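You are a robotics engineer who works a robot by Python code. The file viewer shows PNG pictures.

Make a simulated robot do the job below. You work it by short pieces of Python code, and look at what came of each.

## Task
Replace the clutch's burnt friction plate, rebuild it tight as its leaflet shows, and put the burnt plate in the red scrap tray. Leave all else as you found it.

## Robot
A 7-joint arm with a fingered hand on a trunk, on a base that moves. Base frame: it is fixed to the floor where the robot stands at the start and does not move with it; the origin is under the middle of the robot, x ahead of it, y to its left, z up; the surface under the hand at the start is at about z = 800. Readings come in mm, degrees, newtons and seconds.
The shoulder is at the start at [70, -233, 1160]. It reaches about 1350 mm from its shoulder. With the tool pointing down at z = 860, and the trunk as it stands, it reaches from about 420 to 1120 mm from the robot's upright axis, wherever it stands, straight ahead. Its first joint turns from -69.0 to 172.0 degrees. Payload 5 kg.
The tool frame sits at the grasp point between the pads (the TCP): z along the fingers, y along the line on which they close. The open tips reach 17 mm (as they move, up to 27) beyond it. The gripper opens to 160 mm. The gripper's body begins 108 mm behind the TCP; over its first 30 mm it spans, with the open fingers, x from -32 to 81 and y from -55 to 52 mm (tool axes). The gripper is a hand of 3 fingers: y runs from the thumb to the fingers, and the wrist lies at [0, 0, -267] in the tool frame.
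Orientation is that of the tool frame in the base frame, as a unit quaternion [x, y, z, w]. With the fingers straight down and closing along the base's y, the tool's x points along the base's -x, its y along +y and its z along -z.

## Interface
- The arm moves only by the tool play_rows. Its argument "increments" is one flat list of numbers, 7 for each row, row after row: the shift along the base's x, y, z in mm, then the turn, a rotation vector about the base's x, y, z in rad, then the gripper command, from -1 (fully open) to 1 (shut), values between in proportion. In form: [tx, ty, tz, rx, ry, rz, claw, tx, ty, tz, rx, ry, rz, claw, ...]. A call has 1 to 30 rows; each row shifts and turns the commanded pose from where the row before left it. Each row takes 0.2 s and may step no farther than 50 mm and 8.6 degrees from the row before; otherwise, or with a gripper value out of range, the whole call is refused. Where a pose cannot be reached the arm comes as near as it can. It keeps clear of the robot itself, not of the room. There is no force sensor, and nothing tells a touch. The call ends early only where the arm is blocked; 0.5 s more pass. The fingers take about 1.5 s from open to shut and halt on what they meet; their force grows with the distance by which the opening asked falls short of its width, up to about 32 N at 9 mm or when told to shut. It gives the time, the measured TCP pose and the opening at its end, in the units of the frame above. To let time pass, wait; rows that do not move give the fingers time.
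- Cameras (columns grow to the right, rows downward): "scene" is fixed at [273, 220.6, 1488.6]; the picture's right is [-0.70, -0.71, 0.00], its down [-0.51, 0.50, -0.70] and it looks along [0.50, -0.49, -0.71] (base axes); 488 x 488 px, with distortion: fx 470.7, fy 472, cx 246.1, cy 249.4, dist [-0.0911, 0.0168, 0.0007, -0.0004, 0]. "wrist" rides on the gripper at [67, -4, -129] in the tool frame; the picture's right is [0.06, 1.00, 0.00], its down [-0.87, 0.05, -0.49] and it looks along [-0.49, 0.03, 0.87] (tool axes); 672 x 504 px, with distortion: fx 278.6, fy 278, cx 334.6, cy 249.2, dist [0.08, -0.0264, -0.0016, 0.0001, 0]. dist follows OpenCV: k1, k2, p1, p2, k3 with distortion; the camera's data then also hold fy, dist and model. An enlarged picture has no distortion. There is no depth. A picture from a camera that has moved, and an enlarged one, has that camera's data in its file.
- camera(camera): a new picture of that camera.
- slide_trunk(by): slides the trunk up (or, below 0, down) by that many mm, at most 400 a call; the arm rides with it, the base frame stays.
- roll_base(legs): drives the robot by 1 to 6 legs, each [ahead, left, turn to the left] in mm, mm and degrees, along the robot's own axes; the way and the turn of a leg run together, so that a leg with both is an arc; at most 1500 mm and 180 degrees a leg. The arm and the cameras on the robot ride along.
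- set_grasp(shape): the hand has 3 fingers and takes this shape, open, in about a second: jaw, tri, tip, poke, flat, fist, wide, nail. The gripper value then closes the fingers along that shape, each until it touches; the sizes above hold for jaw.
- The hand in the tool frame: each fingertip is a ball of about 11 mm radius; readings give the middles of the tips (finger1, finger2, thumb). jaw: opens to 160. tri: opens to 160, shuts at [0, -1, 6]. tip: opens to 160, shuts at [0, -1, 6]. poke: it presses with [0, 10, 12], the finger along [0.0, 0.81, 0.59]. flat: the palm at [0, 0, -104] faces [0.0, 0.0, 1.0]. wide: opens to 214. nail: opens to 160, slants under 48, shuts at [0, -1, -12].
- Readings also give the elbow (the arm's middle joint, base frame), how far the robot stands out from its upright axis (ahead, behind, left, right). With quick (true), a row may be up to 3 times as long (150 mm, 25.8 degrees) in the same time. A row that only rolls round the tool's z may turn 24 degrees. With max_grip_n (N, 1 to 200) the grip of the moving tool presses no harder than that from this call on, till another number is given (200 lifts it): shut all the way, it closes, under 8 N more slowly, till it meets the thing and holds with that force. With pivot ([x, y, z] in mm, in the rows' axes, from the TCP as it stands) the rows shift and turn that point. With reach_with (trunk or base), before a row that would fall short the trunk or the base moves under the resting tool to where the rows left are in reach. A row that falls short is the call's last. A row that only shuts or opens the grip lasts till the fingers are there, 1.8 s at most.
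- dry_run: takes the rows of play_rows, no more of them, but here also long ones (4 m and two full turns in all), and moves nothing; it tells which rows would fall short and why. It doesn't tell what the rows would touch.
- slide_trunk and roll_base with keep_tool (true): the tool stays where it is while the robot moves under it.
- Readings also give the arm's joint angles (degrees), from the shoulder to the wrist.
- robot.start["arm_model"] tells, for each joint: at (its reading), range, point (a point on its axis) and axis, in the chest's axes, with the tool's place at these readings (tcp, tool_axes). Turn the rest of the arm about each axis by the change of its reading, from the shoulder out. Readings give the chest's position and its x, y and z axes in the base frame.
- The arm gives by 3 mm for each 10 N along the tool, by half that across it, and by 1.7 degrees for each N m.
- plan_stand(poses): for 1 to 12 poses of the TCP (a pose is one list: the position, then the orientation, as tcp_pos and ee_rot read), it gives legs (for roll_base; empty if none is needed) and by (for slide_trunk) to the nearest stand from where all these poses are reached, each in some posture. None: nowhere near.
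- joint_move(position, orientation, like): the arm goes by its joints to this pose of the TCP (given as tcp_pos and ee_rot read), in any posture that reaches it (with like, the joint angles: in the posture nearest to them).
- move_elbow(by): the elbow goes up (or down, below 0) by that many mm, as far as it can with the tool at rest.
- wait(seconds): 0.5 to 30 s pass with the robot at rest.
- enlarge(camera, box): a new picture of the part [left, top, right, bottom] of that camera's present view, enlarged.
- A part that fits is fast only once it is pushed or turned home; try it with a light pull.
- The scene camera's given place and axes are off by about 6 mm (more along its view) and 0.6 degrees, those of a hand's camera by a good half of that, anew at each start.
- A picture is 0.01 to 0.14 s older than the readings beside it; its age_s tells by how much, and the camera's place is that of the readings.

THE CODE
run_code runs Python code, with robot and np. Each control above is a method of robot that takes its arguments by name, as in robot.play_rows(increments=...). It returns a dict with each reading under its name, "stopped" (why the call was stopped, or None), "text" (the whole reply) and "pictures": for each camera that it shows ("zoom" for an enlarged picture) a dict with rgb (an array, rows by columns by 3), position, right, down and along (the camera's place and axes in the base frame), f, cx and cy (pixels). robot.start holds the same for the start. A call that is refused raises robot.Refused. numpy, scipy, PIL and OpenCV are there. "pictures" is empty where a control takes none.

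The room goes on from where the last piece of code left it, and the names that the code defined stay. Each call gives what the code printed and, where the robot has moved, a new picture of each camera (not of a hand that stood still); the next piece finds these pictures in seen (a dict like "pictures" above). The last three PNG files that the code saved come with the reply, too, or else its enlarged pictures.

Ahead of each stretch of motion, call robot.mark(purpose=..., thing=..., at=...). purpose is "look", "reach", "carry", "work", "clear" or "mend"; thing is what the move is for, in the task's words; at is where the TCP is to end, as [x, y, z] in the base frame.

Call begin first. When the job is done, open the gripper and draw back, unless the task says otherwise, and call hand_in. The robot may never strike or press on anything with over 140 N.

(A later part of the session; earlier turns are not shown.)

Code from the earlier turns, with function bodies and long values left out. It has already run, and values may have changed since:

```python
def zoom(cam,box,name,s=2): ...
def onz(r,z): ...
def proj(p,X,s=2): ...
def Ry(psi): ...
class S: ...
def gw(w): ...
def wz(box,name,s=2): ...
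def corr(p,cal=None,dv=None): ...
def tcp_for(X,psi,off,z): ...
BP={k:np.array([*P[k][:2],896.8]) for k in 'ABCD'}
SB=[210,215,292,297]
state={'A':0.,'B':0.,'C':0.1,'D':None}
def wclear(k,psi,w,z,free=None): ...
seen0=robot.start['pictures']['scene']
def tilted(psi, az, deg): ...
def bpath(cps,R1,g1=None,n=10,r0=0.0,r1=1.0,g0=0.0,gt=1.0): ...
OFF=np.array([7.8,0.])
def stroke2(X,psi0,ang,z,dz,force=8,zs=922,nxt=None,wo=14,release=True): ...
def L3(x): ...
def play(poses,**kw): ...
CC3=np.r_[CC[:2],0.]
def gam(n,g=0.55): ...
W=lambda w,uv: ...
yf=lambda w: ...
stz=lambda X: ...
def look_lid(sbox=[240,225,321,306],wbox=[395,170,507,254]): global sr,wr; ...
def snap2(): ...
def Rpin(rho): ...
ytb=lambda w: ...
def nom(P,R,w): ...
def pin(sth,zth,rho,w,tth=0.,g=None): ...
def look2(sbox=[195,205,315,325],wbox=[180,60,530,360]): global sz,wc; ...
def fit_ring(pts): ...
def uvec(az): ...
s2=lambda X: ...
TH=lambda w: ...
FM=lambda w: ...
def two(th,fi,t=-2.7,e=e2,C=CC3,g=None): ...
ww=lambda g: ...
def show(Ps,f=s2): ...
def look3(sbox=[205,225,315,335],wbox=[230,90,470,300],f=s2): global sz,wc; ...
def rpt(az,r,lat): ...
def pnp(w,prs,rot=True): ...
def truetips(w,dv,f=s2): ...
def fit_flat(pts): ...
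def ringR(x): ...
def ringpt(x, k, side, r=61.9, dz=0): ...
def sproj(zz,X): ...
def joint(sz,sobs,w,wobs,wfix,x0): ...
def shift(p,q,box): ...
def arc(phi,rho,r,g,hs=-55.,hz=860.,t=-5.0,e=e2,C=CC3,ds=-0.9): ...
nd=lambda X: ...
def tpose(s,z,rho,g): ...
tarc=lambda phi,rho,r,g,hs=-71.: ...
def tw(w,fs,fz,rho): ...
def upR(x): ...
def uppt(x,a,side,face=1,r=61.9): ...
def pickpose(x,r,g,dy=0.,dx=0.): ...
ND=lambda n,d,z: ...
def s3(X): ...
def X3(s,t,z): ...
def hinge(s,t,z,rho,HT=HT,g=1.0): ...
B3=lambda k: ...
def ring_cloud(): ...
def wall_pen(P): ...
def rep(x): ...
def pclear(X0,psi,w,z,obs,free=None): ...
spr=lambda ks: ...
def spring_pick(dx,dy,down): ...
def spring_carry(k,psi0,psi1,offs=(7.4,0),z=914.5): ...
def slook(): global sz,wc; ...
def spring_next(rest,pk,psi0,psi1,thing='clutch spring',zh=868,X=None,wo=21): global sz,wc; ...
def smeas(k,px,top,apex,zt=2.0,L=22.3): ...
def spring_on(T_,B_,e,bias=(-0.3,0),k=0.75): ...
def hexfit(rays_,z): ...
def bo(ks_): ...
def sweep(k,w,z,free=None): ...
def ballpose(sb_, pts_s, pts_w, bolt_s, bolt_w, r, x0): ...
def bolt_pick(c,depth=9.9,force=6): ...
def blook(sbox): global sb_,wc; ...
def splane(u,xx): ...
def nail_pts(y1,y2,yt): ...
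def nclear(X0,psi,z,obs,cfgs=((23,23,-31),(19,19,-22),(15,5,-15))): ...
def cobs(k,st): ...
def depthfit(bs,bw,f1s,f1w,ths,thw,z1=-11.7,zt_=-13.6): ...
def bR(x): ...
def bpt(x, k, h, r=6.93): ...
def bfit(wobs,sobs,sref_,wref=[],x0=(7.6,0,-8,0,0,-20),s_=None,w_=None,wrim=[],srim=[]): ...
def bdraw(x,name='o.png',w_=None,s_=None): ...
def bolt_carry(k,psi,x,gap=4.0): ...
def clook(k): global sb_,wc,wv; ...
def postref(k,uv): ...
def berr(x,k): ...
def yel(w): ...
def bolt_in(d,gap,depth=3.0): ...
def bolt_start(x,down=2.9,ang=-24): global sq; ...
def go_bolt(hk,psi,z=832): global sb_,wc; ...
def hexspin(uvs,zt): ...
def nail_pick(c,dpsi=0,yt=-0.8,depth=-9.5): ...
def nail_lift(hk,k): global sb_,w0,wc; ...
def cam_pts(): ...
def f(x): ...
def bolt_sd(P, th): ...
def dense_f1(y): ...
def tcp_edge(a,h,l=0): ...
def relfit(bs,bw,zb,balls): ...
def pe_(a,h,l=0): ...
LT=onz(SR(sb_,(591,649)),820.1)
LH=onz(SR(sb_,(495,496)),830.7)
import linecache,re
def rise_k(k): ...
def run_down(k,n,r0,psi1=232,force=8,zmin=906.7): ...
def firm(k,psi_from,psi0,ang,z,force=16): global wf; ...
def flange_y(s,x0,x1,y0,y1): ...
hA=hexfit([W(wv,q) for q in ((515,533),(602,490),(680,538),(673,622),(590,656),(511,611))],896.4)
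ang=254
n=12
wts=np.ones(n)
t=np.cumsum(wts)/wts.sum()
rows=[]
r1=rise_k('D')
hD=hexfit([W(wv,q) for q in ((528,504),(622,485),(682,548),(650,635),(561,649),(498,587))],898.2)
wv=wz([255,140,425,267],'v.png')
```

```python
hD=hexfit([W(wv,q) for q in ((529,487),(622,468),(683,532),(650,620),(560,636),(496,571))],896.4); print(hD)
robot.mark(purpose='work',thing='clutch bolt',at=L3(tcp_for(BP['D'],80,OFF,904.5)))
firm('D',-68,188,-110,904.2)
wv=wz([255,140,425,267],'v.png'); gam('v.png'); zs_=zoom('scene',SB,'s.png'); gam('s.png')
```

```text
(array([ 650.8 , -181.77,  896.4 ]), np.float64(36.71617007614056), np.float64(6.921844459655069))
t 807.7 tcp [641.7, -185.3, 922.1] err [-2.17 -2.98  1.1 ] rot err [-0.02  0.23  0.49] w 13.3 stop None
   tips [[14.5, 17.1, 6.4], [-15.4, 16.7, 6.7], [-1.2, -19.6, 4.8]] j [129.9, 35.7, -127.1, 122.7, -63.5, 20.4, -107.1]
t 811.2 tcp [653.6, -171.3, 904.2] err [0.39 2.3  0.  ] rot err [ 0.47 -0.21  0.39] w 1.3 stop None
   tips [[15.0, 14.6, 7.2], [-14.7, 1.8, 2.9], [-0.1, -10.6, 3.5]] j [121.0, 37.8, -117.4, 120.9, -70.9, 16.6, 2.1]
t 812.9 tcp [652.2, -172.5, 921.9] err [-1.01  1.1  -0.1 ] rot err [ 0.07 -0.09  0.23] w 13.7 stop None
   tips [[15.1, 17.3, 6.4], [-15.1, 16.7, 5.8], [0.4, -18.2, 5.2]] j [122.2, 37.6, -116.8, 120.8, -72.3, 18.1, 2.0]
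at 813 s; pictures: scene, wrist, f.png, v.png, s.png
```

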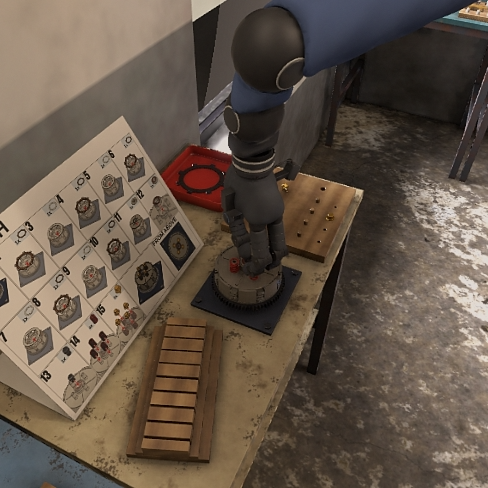

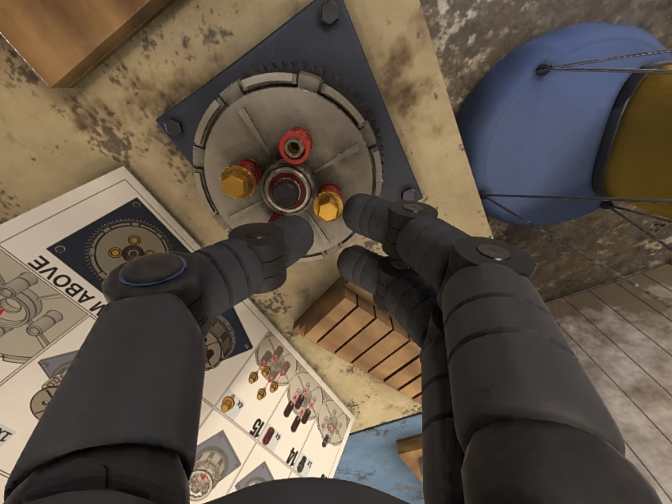

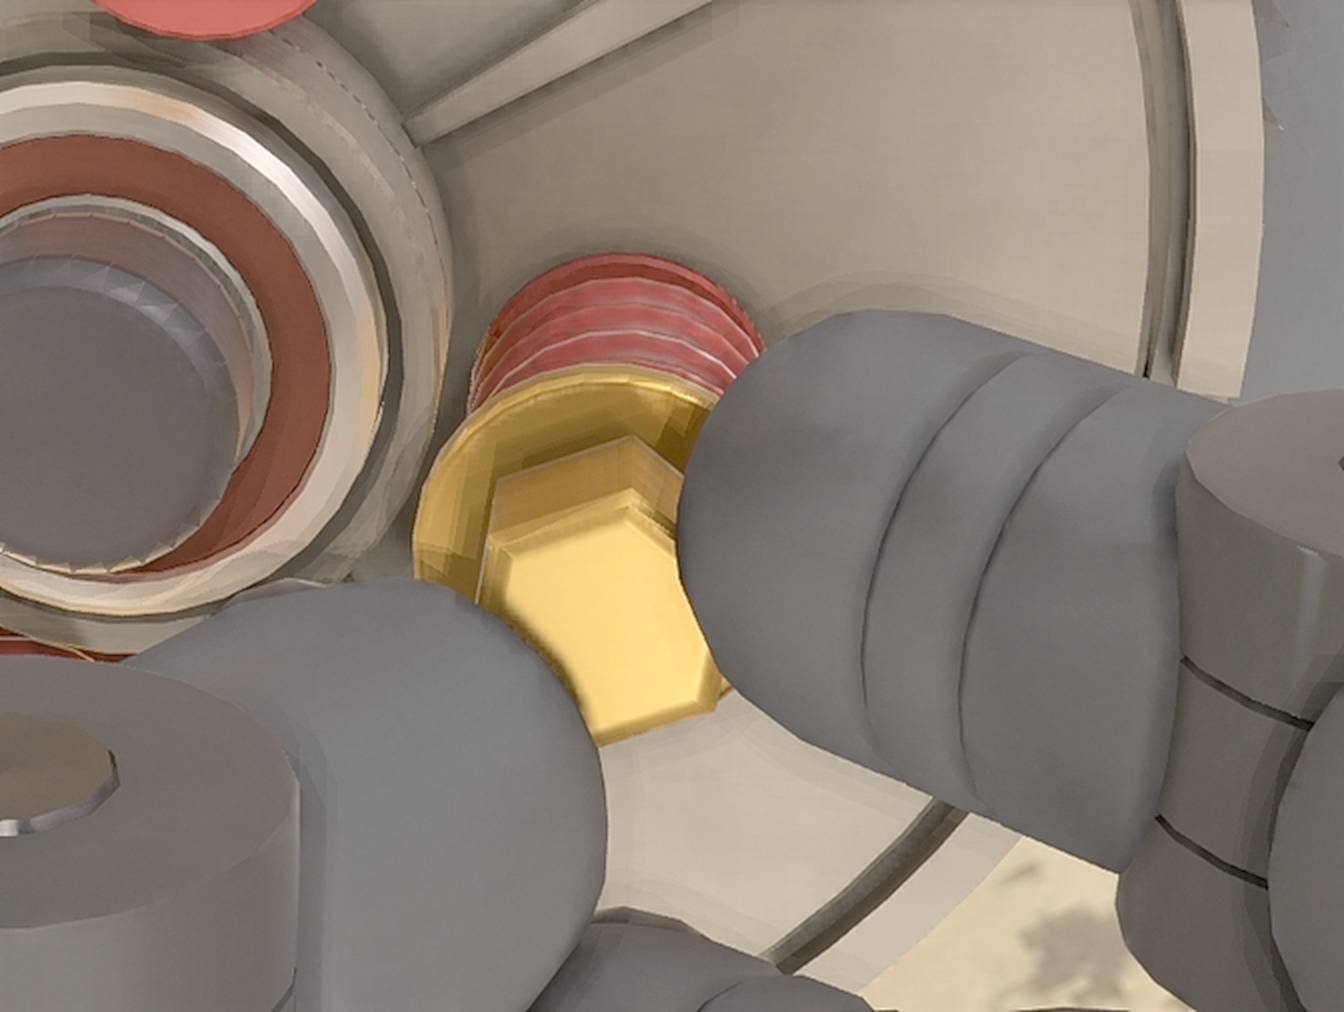

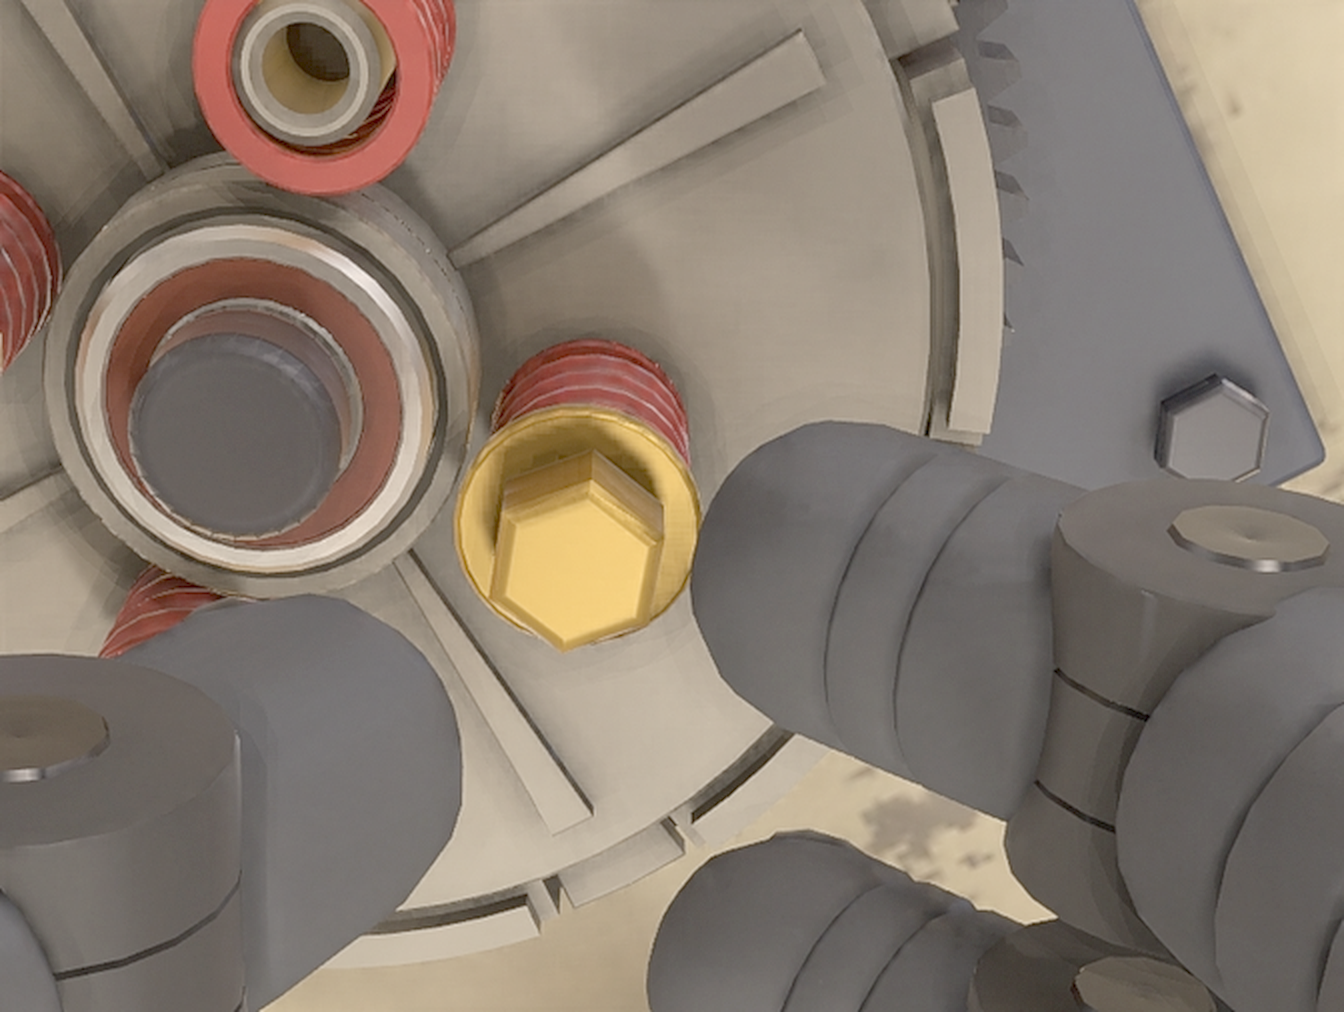

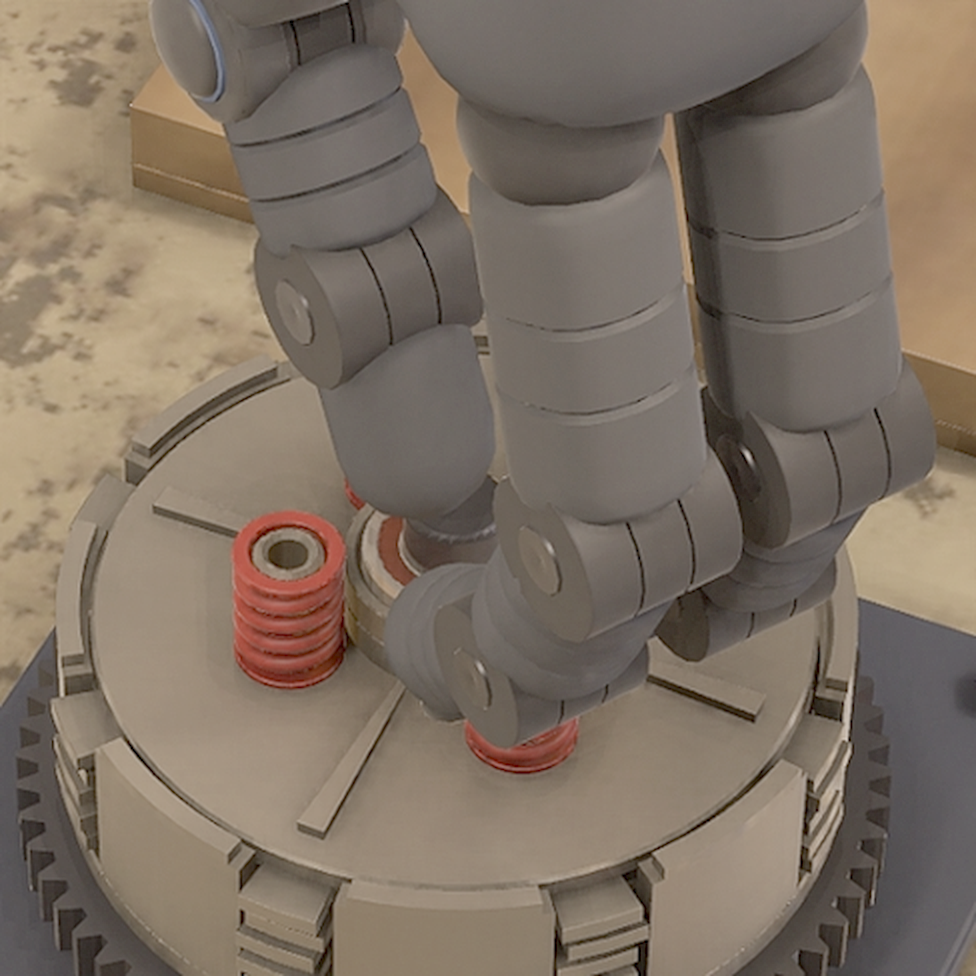

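```python
hD=hexfit([W(wv,q) for q in ((501,520),(590,484),(662,541),(648,622),(565,652),(489,600))],896.4); print(hD)
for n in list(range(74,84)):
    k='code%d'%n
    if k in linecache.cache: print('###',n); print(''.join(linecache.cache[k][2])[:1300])
```

```text
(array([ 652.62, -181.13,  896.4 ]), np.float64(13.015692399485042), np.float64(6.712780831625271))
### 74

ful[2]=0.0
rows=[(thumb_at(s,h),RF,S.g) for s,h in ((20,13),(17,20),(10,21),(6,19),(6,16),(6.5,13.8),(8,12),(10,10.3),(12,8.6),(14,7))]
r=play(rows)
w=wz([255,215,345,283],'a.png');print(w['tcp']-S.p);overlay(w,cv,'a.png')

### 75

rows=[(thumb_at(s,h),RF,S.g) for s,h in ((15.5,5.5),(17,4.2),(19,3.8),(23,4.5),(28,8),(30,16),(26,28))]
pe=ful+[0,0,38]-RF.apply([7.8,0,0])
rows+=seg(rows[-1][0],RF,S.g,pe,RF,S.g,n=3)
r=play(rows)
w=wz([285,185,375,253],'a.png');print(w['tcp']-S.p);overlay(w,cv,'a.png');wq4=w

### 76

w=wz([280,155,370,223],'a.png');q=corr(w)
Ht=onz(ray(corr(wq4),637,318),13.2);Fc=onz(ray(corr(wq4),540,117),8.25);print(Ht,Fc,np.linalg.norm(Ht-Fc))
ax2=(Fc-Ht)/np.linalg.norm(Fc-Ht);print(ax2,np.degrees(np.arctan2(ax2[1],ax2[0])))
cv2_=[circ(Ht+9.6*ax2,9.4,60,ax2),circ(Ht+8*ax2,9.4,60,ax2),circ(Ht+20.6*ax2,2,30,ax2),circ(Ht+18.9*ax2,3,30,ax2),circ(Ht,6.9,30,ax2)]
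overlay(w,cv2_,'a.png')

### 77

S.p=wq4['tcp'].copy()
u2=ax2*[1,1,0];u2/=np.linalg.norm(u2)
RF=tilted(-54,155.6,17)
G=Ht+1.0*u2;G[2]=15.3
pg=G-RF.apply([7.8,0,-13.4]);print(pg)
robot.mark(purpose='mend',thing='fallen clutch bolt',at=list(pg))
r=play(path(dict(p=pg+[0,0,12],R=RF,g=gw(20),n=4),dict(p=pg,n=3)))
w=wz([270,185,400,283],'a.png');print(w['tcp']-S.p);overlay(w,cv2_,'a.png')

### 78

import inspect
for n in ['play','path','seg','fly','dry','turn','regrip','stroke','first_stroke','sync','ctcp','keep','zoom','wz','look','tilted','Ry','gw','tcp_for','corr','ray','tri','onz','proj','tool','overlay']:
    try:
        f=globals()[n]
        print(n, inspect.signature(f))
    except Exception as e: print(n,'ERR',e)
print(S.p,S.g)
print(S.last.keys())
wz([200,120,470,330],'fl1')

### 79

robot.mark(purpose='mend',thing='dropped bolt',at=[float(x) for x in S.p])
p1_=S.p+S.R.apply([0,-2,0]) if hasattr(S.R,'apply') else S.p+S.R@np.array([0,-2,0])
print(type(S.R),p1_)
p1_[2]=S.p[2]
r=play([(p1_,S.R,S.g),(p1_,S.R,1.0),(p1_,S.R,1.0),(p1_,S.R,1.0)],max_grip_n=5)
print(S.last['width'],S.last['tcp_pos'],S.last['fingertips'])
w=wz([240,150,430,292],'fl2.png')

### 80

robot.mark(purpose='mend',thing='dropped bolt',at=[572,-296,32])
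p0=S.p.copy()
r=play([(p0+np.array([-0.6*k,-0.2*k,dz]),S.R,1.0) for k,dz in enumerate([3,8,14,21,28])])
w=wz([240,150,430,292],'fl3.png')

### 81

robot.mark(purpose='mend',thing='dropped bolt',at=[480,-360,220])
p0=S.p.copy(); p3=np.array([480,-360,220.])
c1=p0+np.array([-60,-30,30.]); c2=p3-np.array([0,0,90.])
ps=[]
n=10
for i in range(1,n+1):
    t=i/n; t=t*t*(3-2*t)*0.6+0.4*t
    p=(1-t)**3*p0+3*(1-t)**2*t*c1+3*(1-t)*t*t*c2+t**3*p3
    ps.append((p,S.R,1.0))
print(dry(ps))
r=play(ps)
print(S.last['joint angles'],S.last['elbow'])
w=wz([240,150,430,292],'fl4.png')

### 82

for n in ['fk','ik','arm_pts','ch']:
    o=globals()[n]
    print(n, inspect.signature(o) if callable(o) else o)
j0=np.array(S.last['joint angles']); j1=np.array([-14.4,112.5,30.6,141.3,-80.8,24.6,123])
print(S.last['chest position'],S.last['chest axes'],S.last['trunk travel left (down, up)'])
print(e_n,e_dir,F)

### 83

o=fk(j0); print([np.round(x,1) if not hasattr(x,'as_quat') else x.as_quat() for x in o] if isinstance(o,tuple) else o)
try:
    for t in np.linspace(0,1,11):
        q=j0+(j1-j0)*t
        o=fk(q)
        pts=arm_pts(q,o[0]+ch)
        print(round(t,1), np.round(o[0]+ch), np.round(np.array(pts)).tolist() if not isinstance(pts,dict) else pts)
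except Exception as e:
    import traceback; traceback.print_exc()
at 813 s; pictures: none, as the robot has not moved
```

```python
uL=(LT-LH)*[1,1,0]; uL/=np.linalg.norm(uL); azL=np.degrees(np.arctan2(uL[1],uL[0]))
RL=tilted(azL-209.6,azL,17); G=LH+1.0*uL; G[2]=817.8+15.3
pg=G-RL.apply([7.8,0,-13.4]); print(pg,azL)
robot.mark(purpose='mend',thing='clutch bolt',at=L3(pg))
p1=pg+[-8,8,62]
Pq=bpath([S.p+[0,0,25],p1+[-40,70,60],p1],RL,n=11,r0=0.05,r1=0.95)
print([(round(np.linalg.norm(p[:2]-CC3[:2])),round(p[2])) for p,R,g in Pq])
play(Pq,quick=True)
zs_=zoom('scene',SB,'r.png'); gam('r.png'); print('A',rise_k('A'),'D',rise_k('D'))
r=robot.set_grasp(shape='nail'); S.last=r; S.g=-1.0; print(r['stopped'])
hv=pg+[0,0,24]
play(bpath([S.p+[4,-4,-3],hv+[0,0,22],hv],RL,gw(20),n=8,gt=0.7))
u,v=proj(corr(seen0),LH,1)[0]
wc=wz([275,160,395,280],'c.png'); gam('c.png'); sb_=zoom('scene',[int(u)-25,int(v)-30,int(u)+25,int(v)+20],'s.png'); gam('s.png')
```

```text
[ 830.93 -453.93  822.27] 171.17142612267511
[(28, 926), (20, 930), (10, 934), (36, 937), (79, 936), (128, 933), (177, 926), (222, 916), (256, 904), (280, 893), (293, 884)]
t 815.6 tcp [821.5, -445.6, 883.7] err [-1.43  0.33 -0.57] rot err [-0.15  0.22  0.18] w 14.0 stop None
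   tips [[15.1, 17.3, 6.4], [-15.1, 16.7, 5.8], [0.4, -18.2, 5.2]] j [117.3, 56.3, -119.6, 103.7, -70.5, -1.2, 83.9]
A (-0.11, 0.0, 0.97) D (-0.11, 0.07, 0.96)
None
t 818.7 tcp [830.5, -454.4, 844.8] err [-0.43 -0.47 -1.47] rot err [-0.21  0.11  0.28] w 44.1 stop None
   tips [[15.7, 25.1, -11.5], [-14.9, 26.5, -12.0], [0.0, -37.3, -8.3]] j [113.8, 56.5, -119.8, 102.1, -67.8, -3.3, 82.2]
at 819 s; pictures: scene, wrist, r.png, c.png, s.png
```

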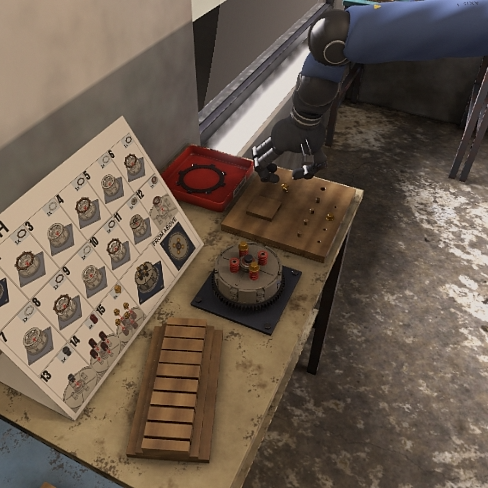

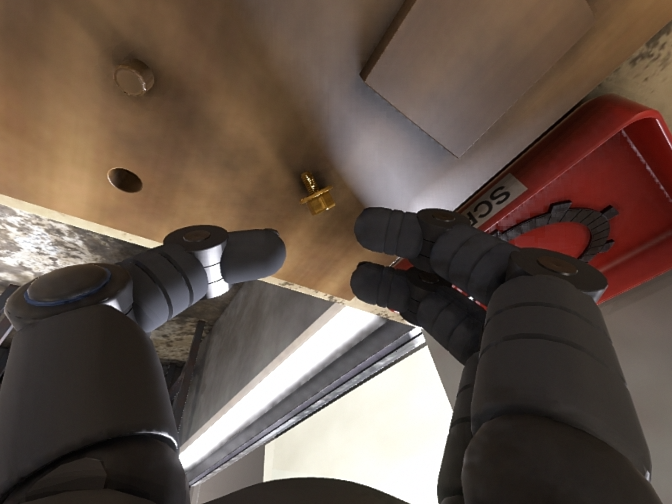

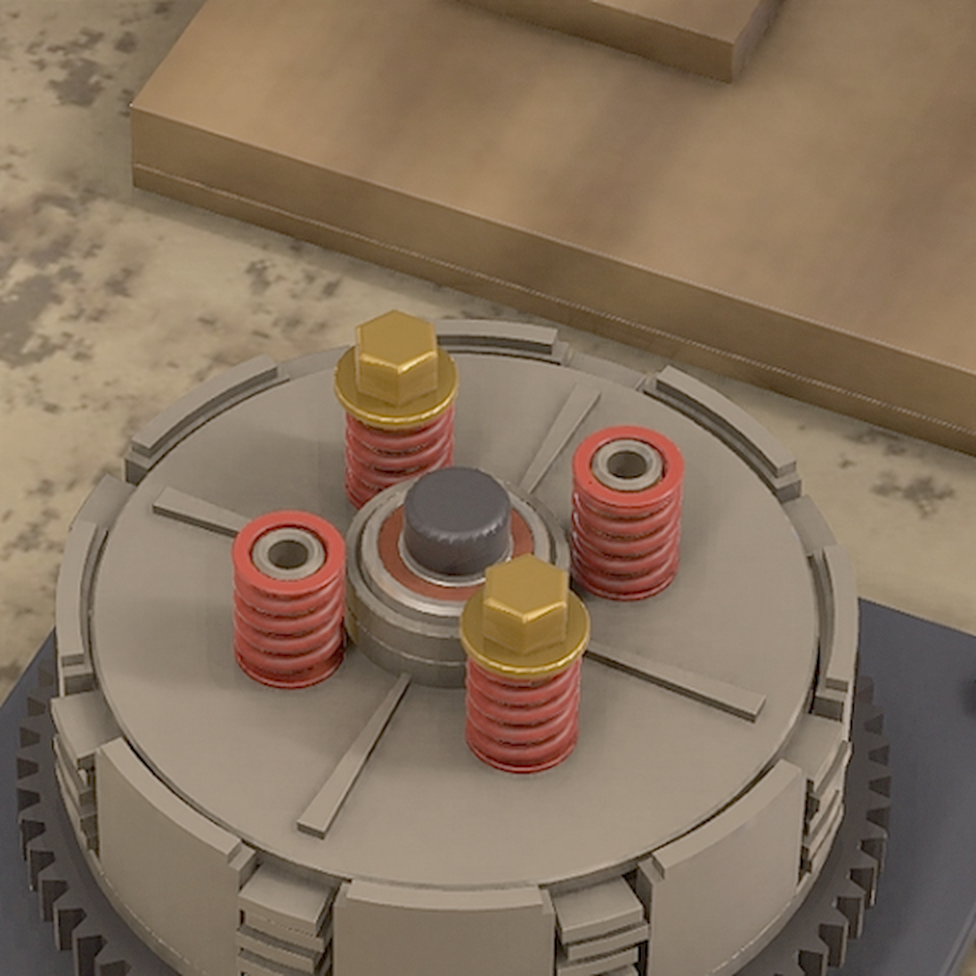

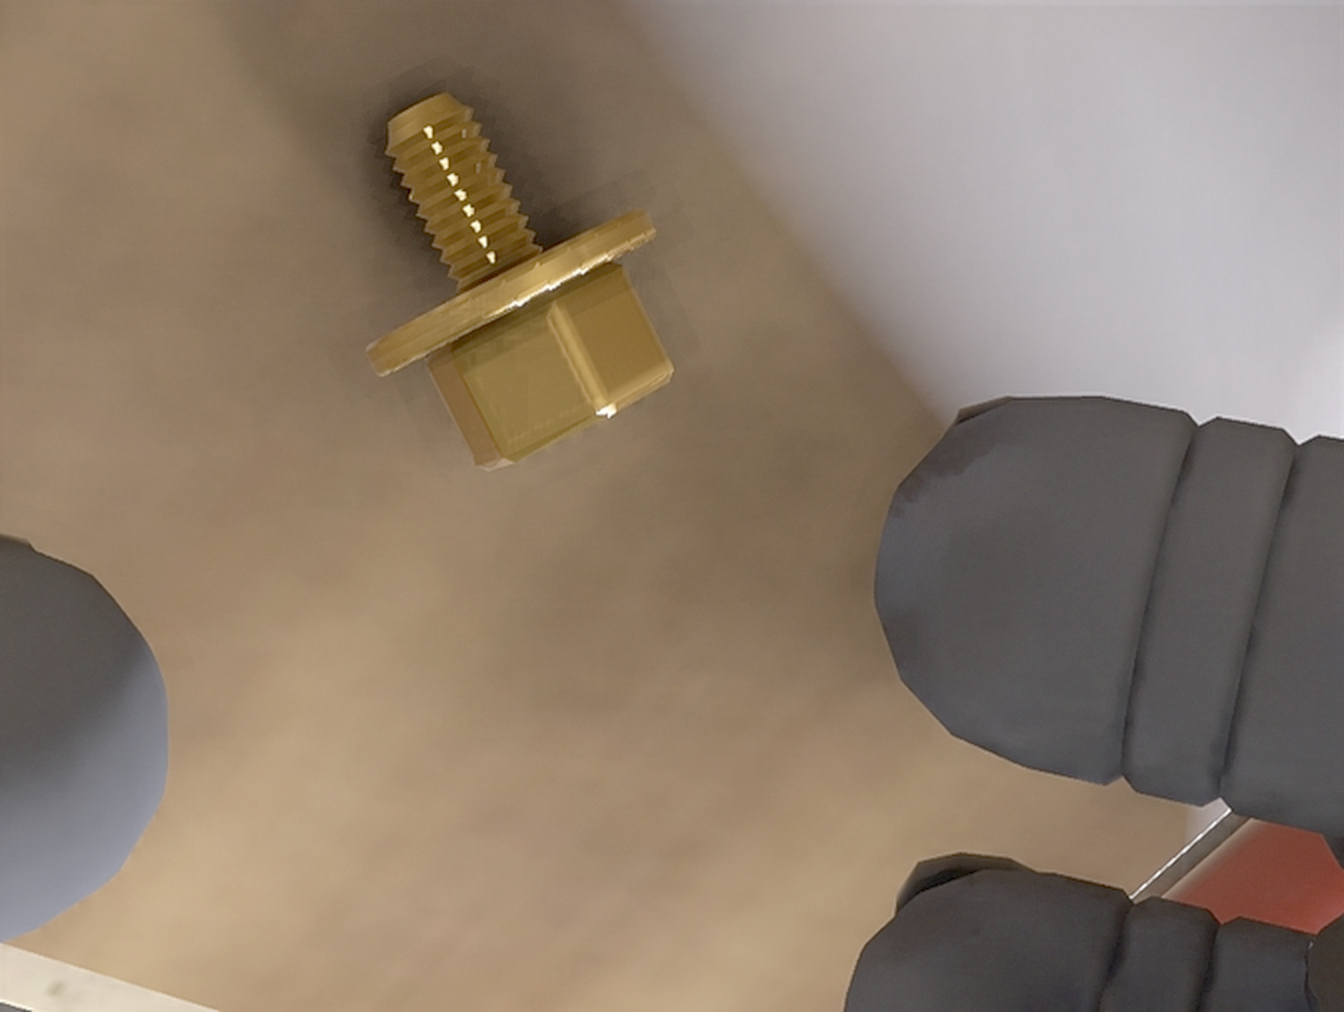

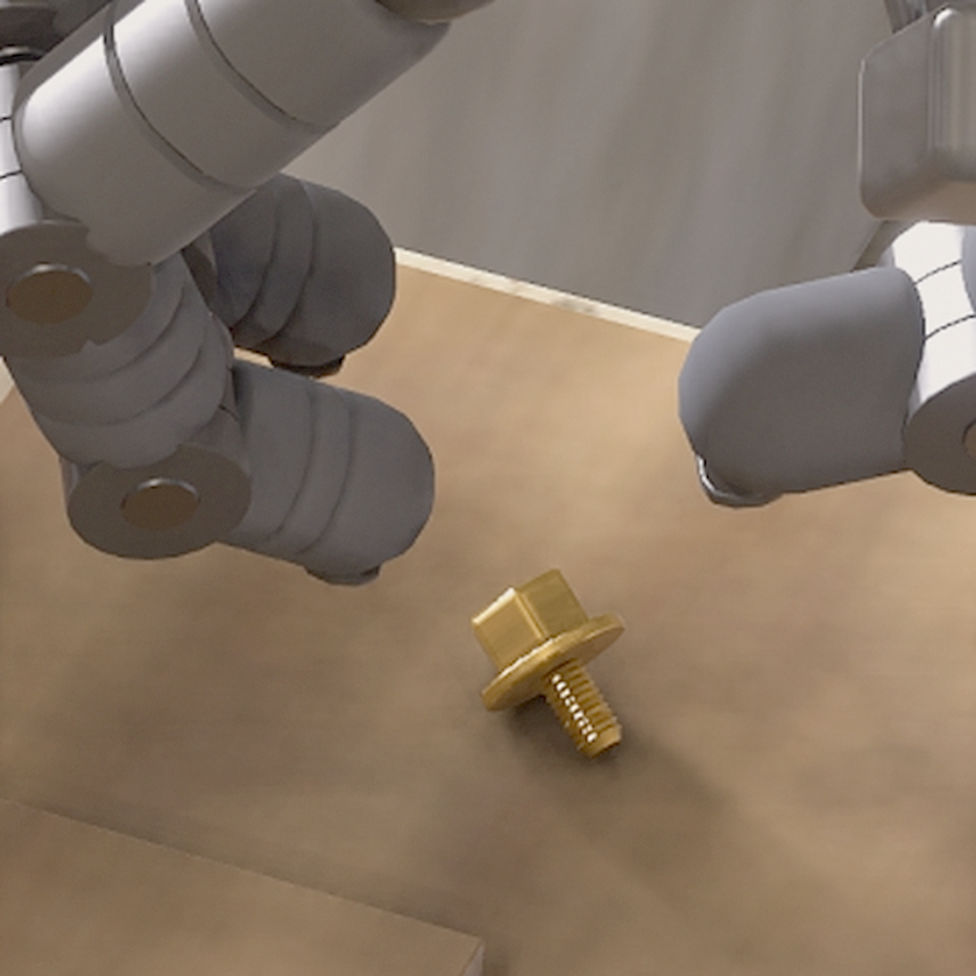

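```python
wc=wz([275,160,395,280],'c.png'); gam('c.png'); sb_=zoom('scene',[int(u)-25,int(v)-30,int(u)+25,int(v)+20],'s.png'); gam('s.png')
```

```text
at 819 s; pictures: c.png, s.png
```

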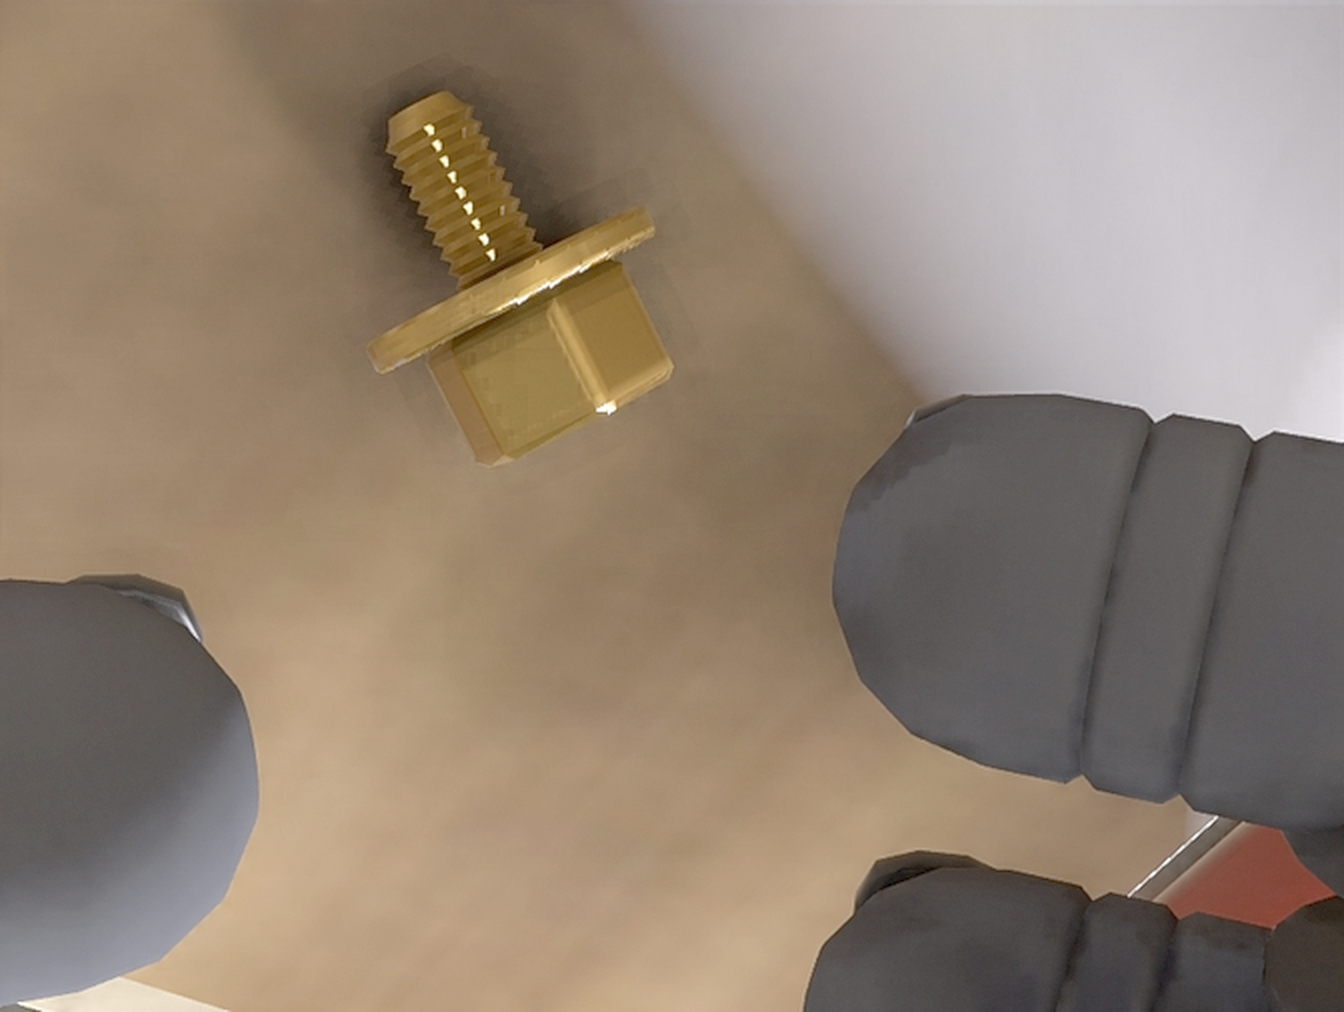

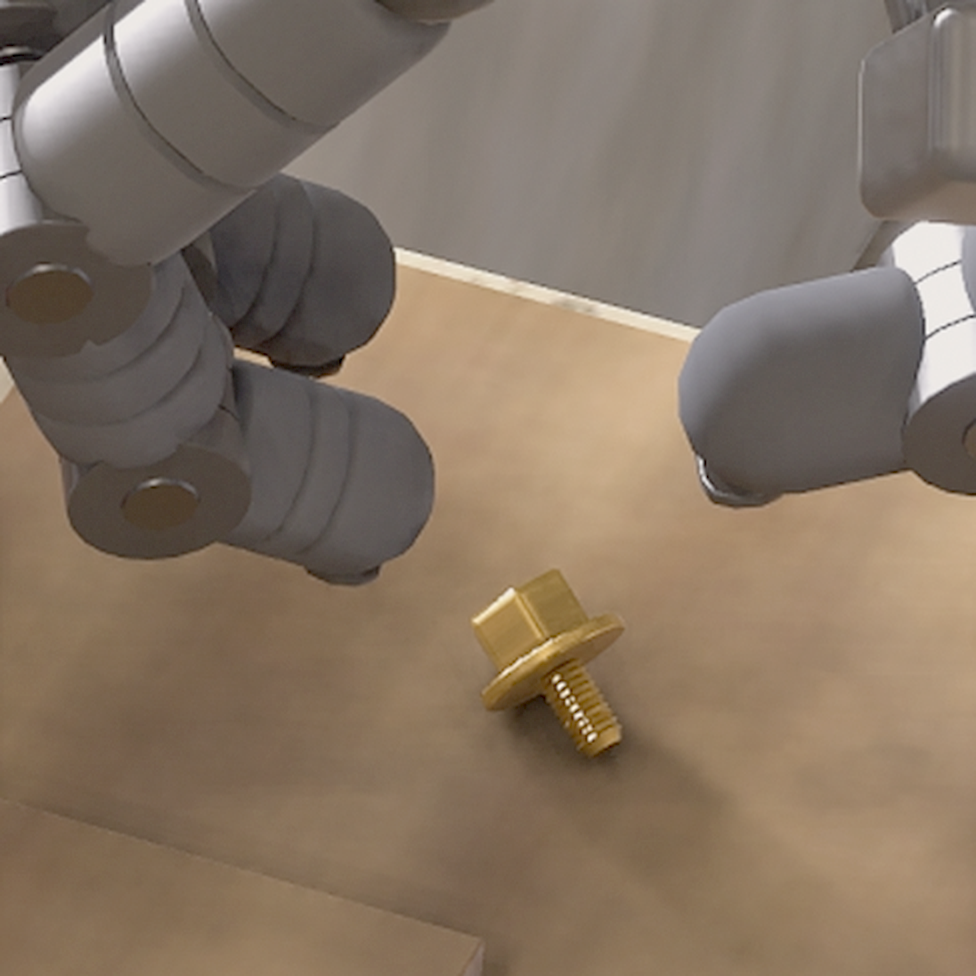

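```python
T,Bw,x=relfit((553,662),(511,290),826.3,[(np.array([0,-31,-11.]),11.9,[(678,400),(700,335),(695,450)],[(259,795),(243,697),(222,905),(160,960)]),(np.array([15.3,22.5,-11.7]),10.2,[(434,490),(420,435),(412,545)],[(833,590),(850,490),(912,735)])])
dv=T-wc['tcp']
Ht=onz((W(wc,(578,416))[0]+dv,W(wc,(578,416))[1]),830.9); Tp=onz((W(wc,(421,101))[0]+dv,W(wc,(421,101))[1]),820.3)
print(Ht,Tp,np.linalg.norm(Ht-Tp),np.degrees(np.arctan2(*(Tp-Ht)[[1,0]])))
uL=(Tp-Ht)*[1,1,0]; uL/=np.linalg.norm(uL)
G=Ht+1.0*uL; G[2]=817.8+15.3
pg=G-RL.apply([7.8,-0.8,-13.4])-(T-S.p); print(pg,S.p)
hp=np.concatenate(list(nail_pts(19,19,-22).values())); print('lowest',(RL.apply(hp)+pg+(T-S.p))[:,2].min()-817.8)
```

```text
[146.79  -0.64 -31.44 -11.47  15.19  22.37 -11.32] [-0.18 -0.43 -0.28  0.13  0.16  0.36  0.26 -0.32 -0.09 -0.33 -0.25 -0.27  0.02  0.07  0.28  0.21 -0.05 -0.03  0.27]
T [ 830.9 -454.1  844. ] T-cmd [ 0.  -0.2 -2.3] Bw [ 813.8 -446.7  826.3]
[ 821.03 -447.36  830.9 ] [ 803.24 -444.95  820.3 ] 20.85134163103475 172.26883825973474
[ 830.21 -451.83  824.63] [ 830.93 -453.93  846.27]
lowest -1.253967397084466
at 819 s; pictures: none, as the robot has not moved
```

```python
pg=pg+[0,0,0.8]; p0=S.p.copy(); d=pg-p0
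play([(p0+d*np.array([a,a,b]),RL,gw(16)) for a,b in ((0.6,0.1),(1,0.3),(1,0.6),(1,0.87),(1,1))])
wc=wz([285,175,385,275],'c.png'); gam('c.png'); sb_=zoom('scene',[int(u)-25,int(v)-30,int(u)+25,int(v)+20],'s.png'); gam('s.png')
```

```text
t 820.4 tcp [829.2, -452.9, 824.3] err [-1.01 -1.07 -1.13] rot err [-0.21  0.11  0.28] w 16.0 stop None
   tips [[14.9, 18.8, -11.4], [-14.9, 18.3, -10.8], [0.8, -19.7, -12.6]] j [112.4, 56.4, -120.5, 102.3, -66.0, -4.5, 82.5]
at 820 s; pictures: scene, wrist, c.png, s.png
```

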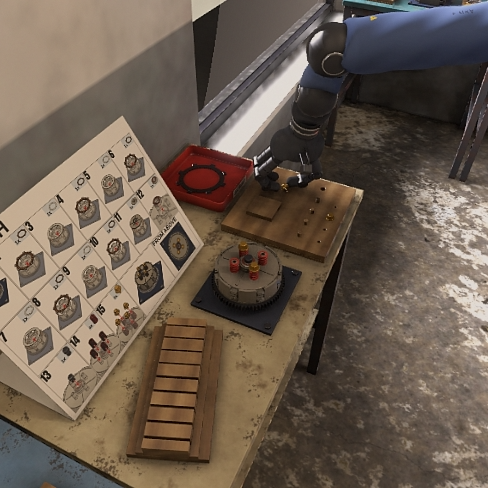

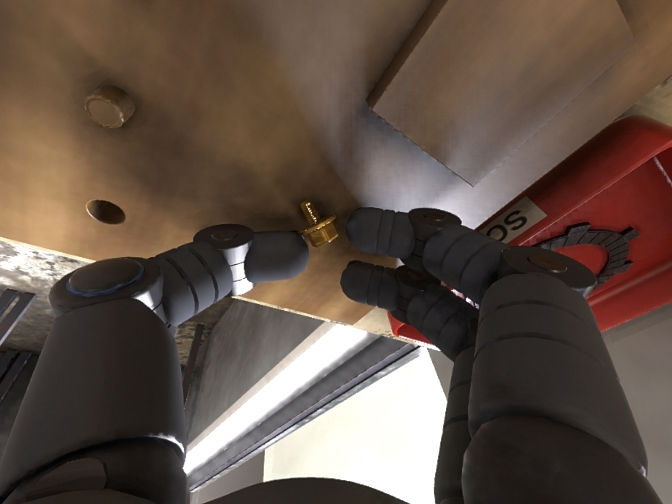

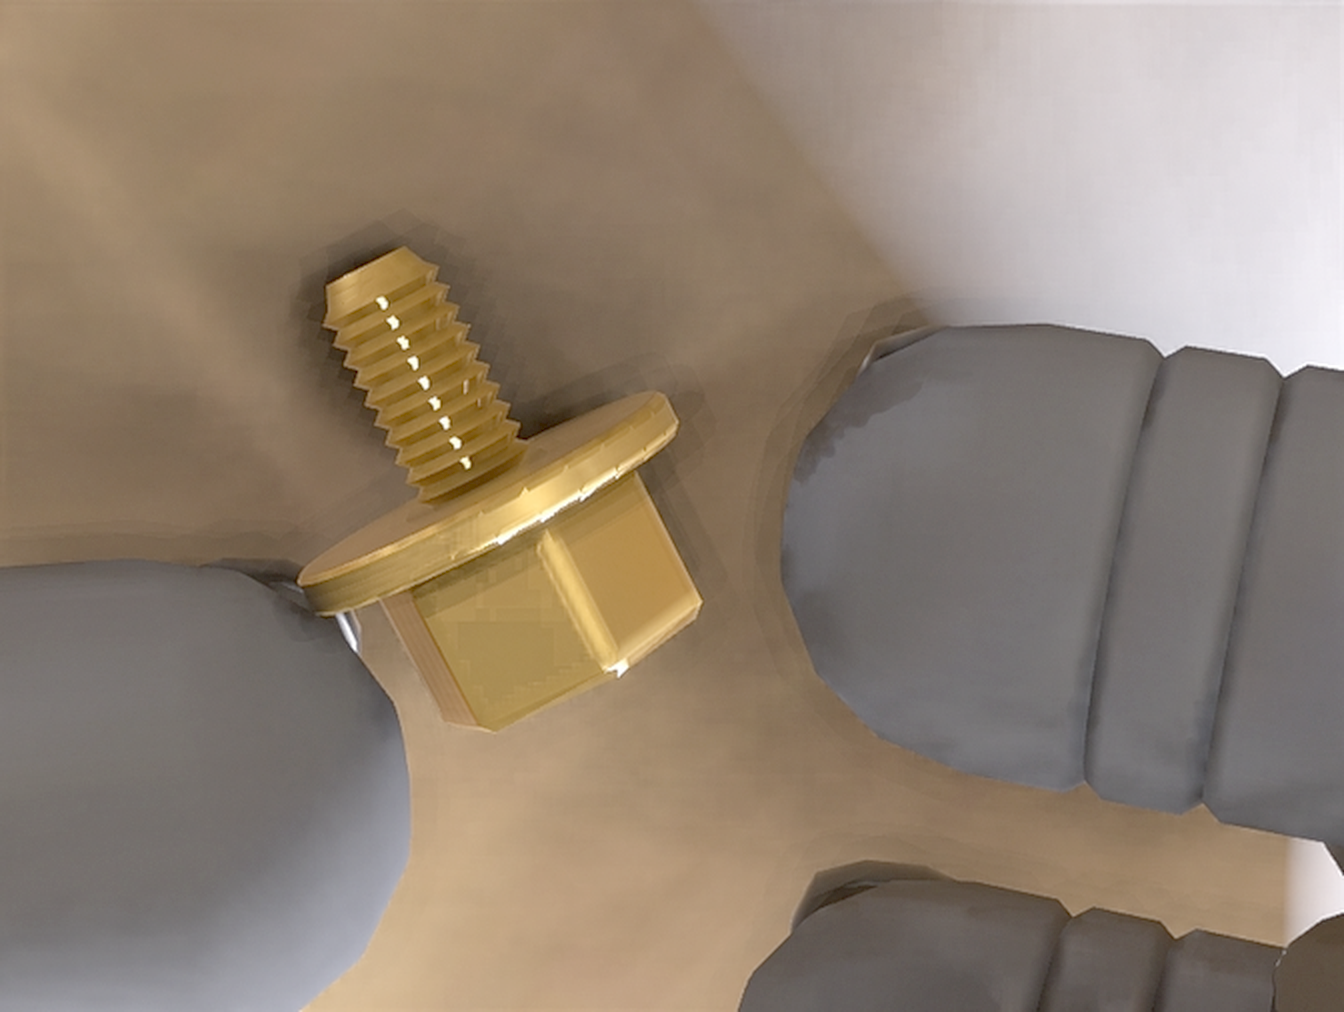

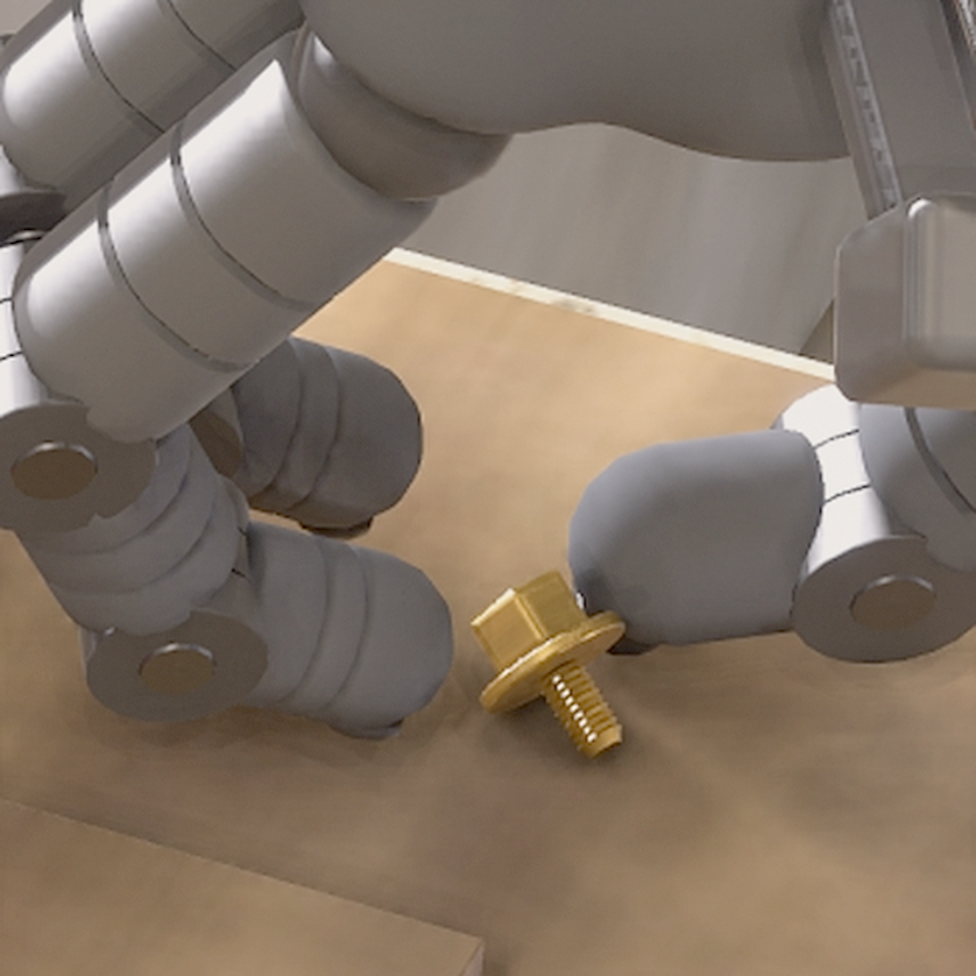

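```python
dy=RL.apply([0,-1.2,0]); dy[2]=0; p1=S.p+dy
play([(p1,RL,S.g),(p1,RL,1.0),(p1,RL,1.0)],max_grip_n=5)
w0=wz([285,175,385,275],'c0.png'); gam('c0.png')
play([(p1+[0,0,dz],RL,1.0) for dz in (2,6,12,17)])
wc=wz([285,175,385,275],'c.png'); gam('c.png'); sb_=zoom('scene',[int(u)-25,int(v)-30,int(u)+25,int(v)+20],'s.png'); gam('s.png')
```

```text
t 821.6 tcp [827.5, -452.0, 825.3] err [-1.99  0.77 -0.13] rot err [-0.21  0.11  0.28] w 5.5 stop None
   tips [[14.9, 13.4, -12.1], [-14.4, 9.8, -13.9], [0.3, -14.7, -13.4]] j [112.4, 56.5, -120.4, 102.3, -66.1, -4.4, 82.4]
t 822.9 tcp [828.7, -452.3, 840.5] err [-0.79  0.47 -1.93] rot err [-0.21  0.11  0.28] w 0.0 stop None
   tips [[14.3, 8.1, -11.1], [-14.1, 7.4, -12.1], [-0.6, -8.6, -13.4]] j [113.4, 56.6, -119.7, 102.4, -67.5, -3.7, 82.4]
at 823 s; pictures: scene, wrist, c0.png, c.png, s.png
```

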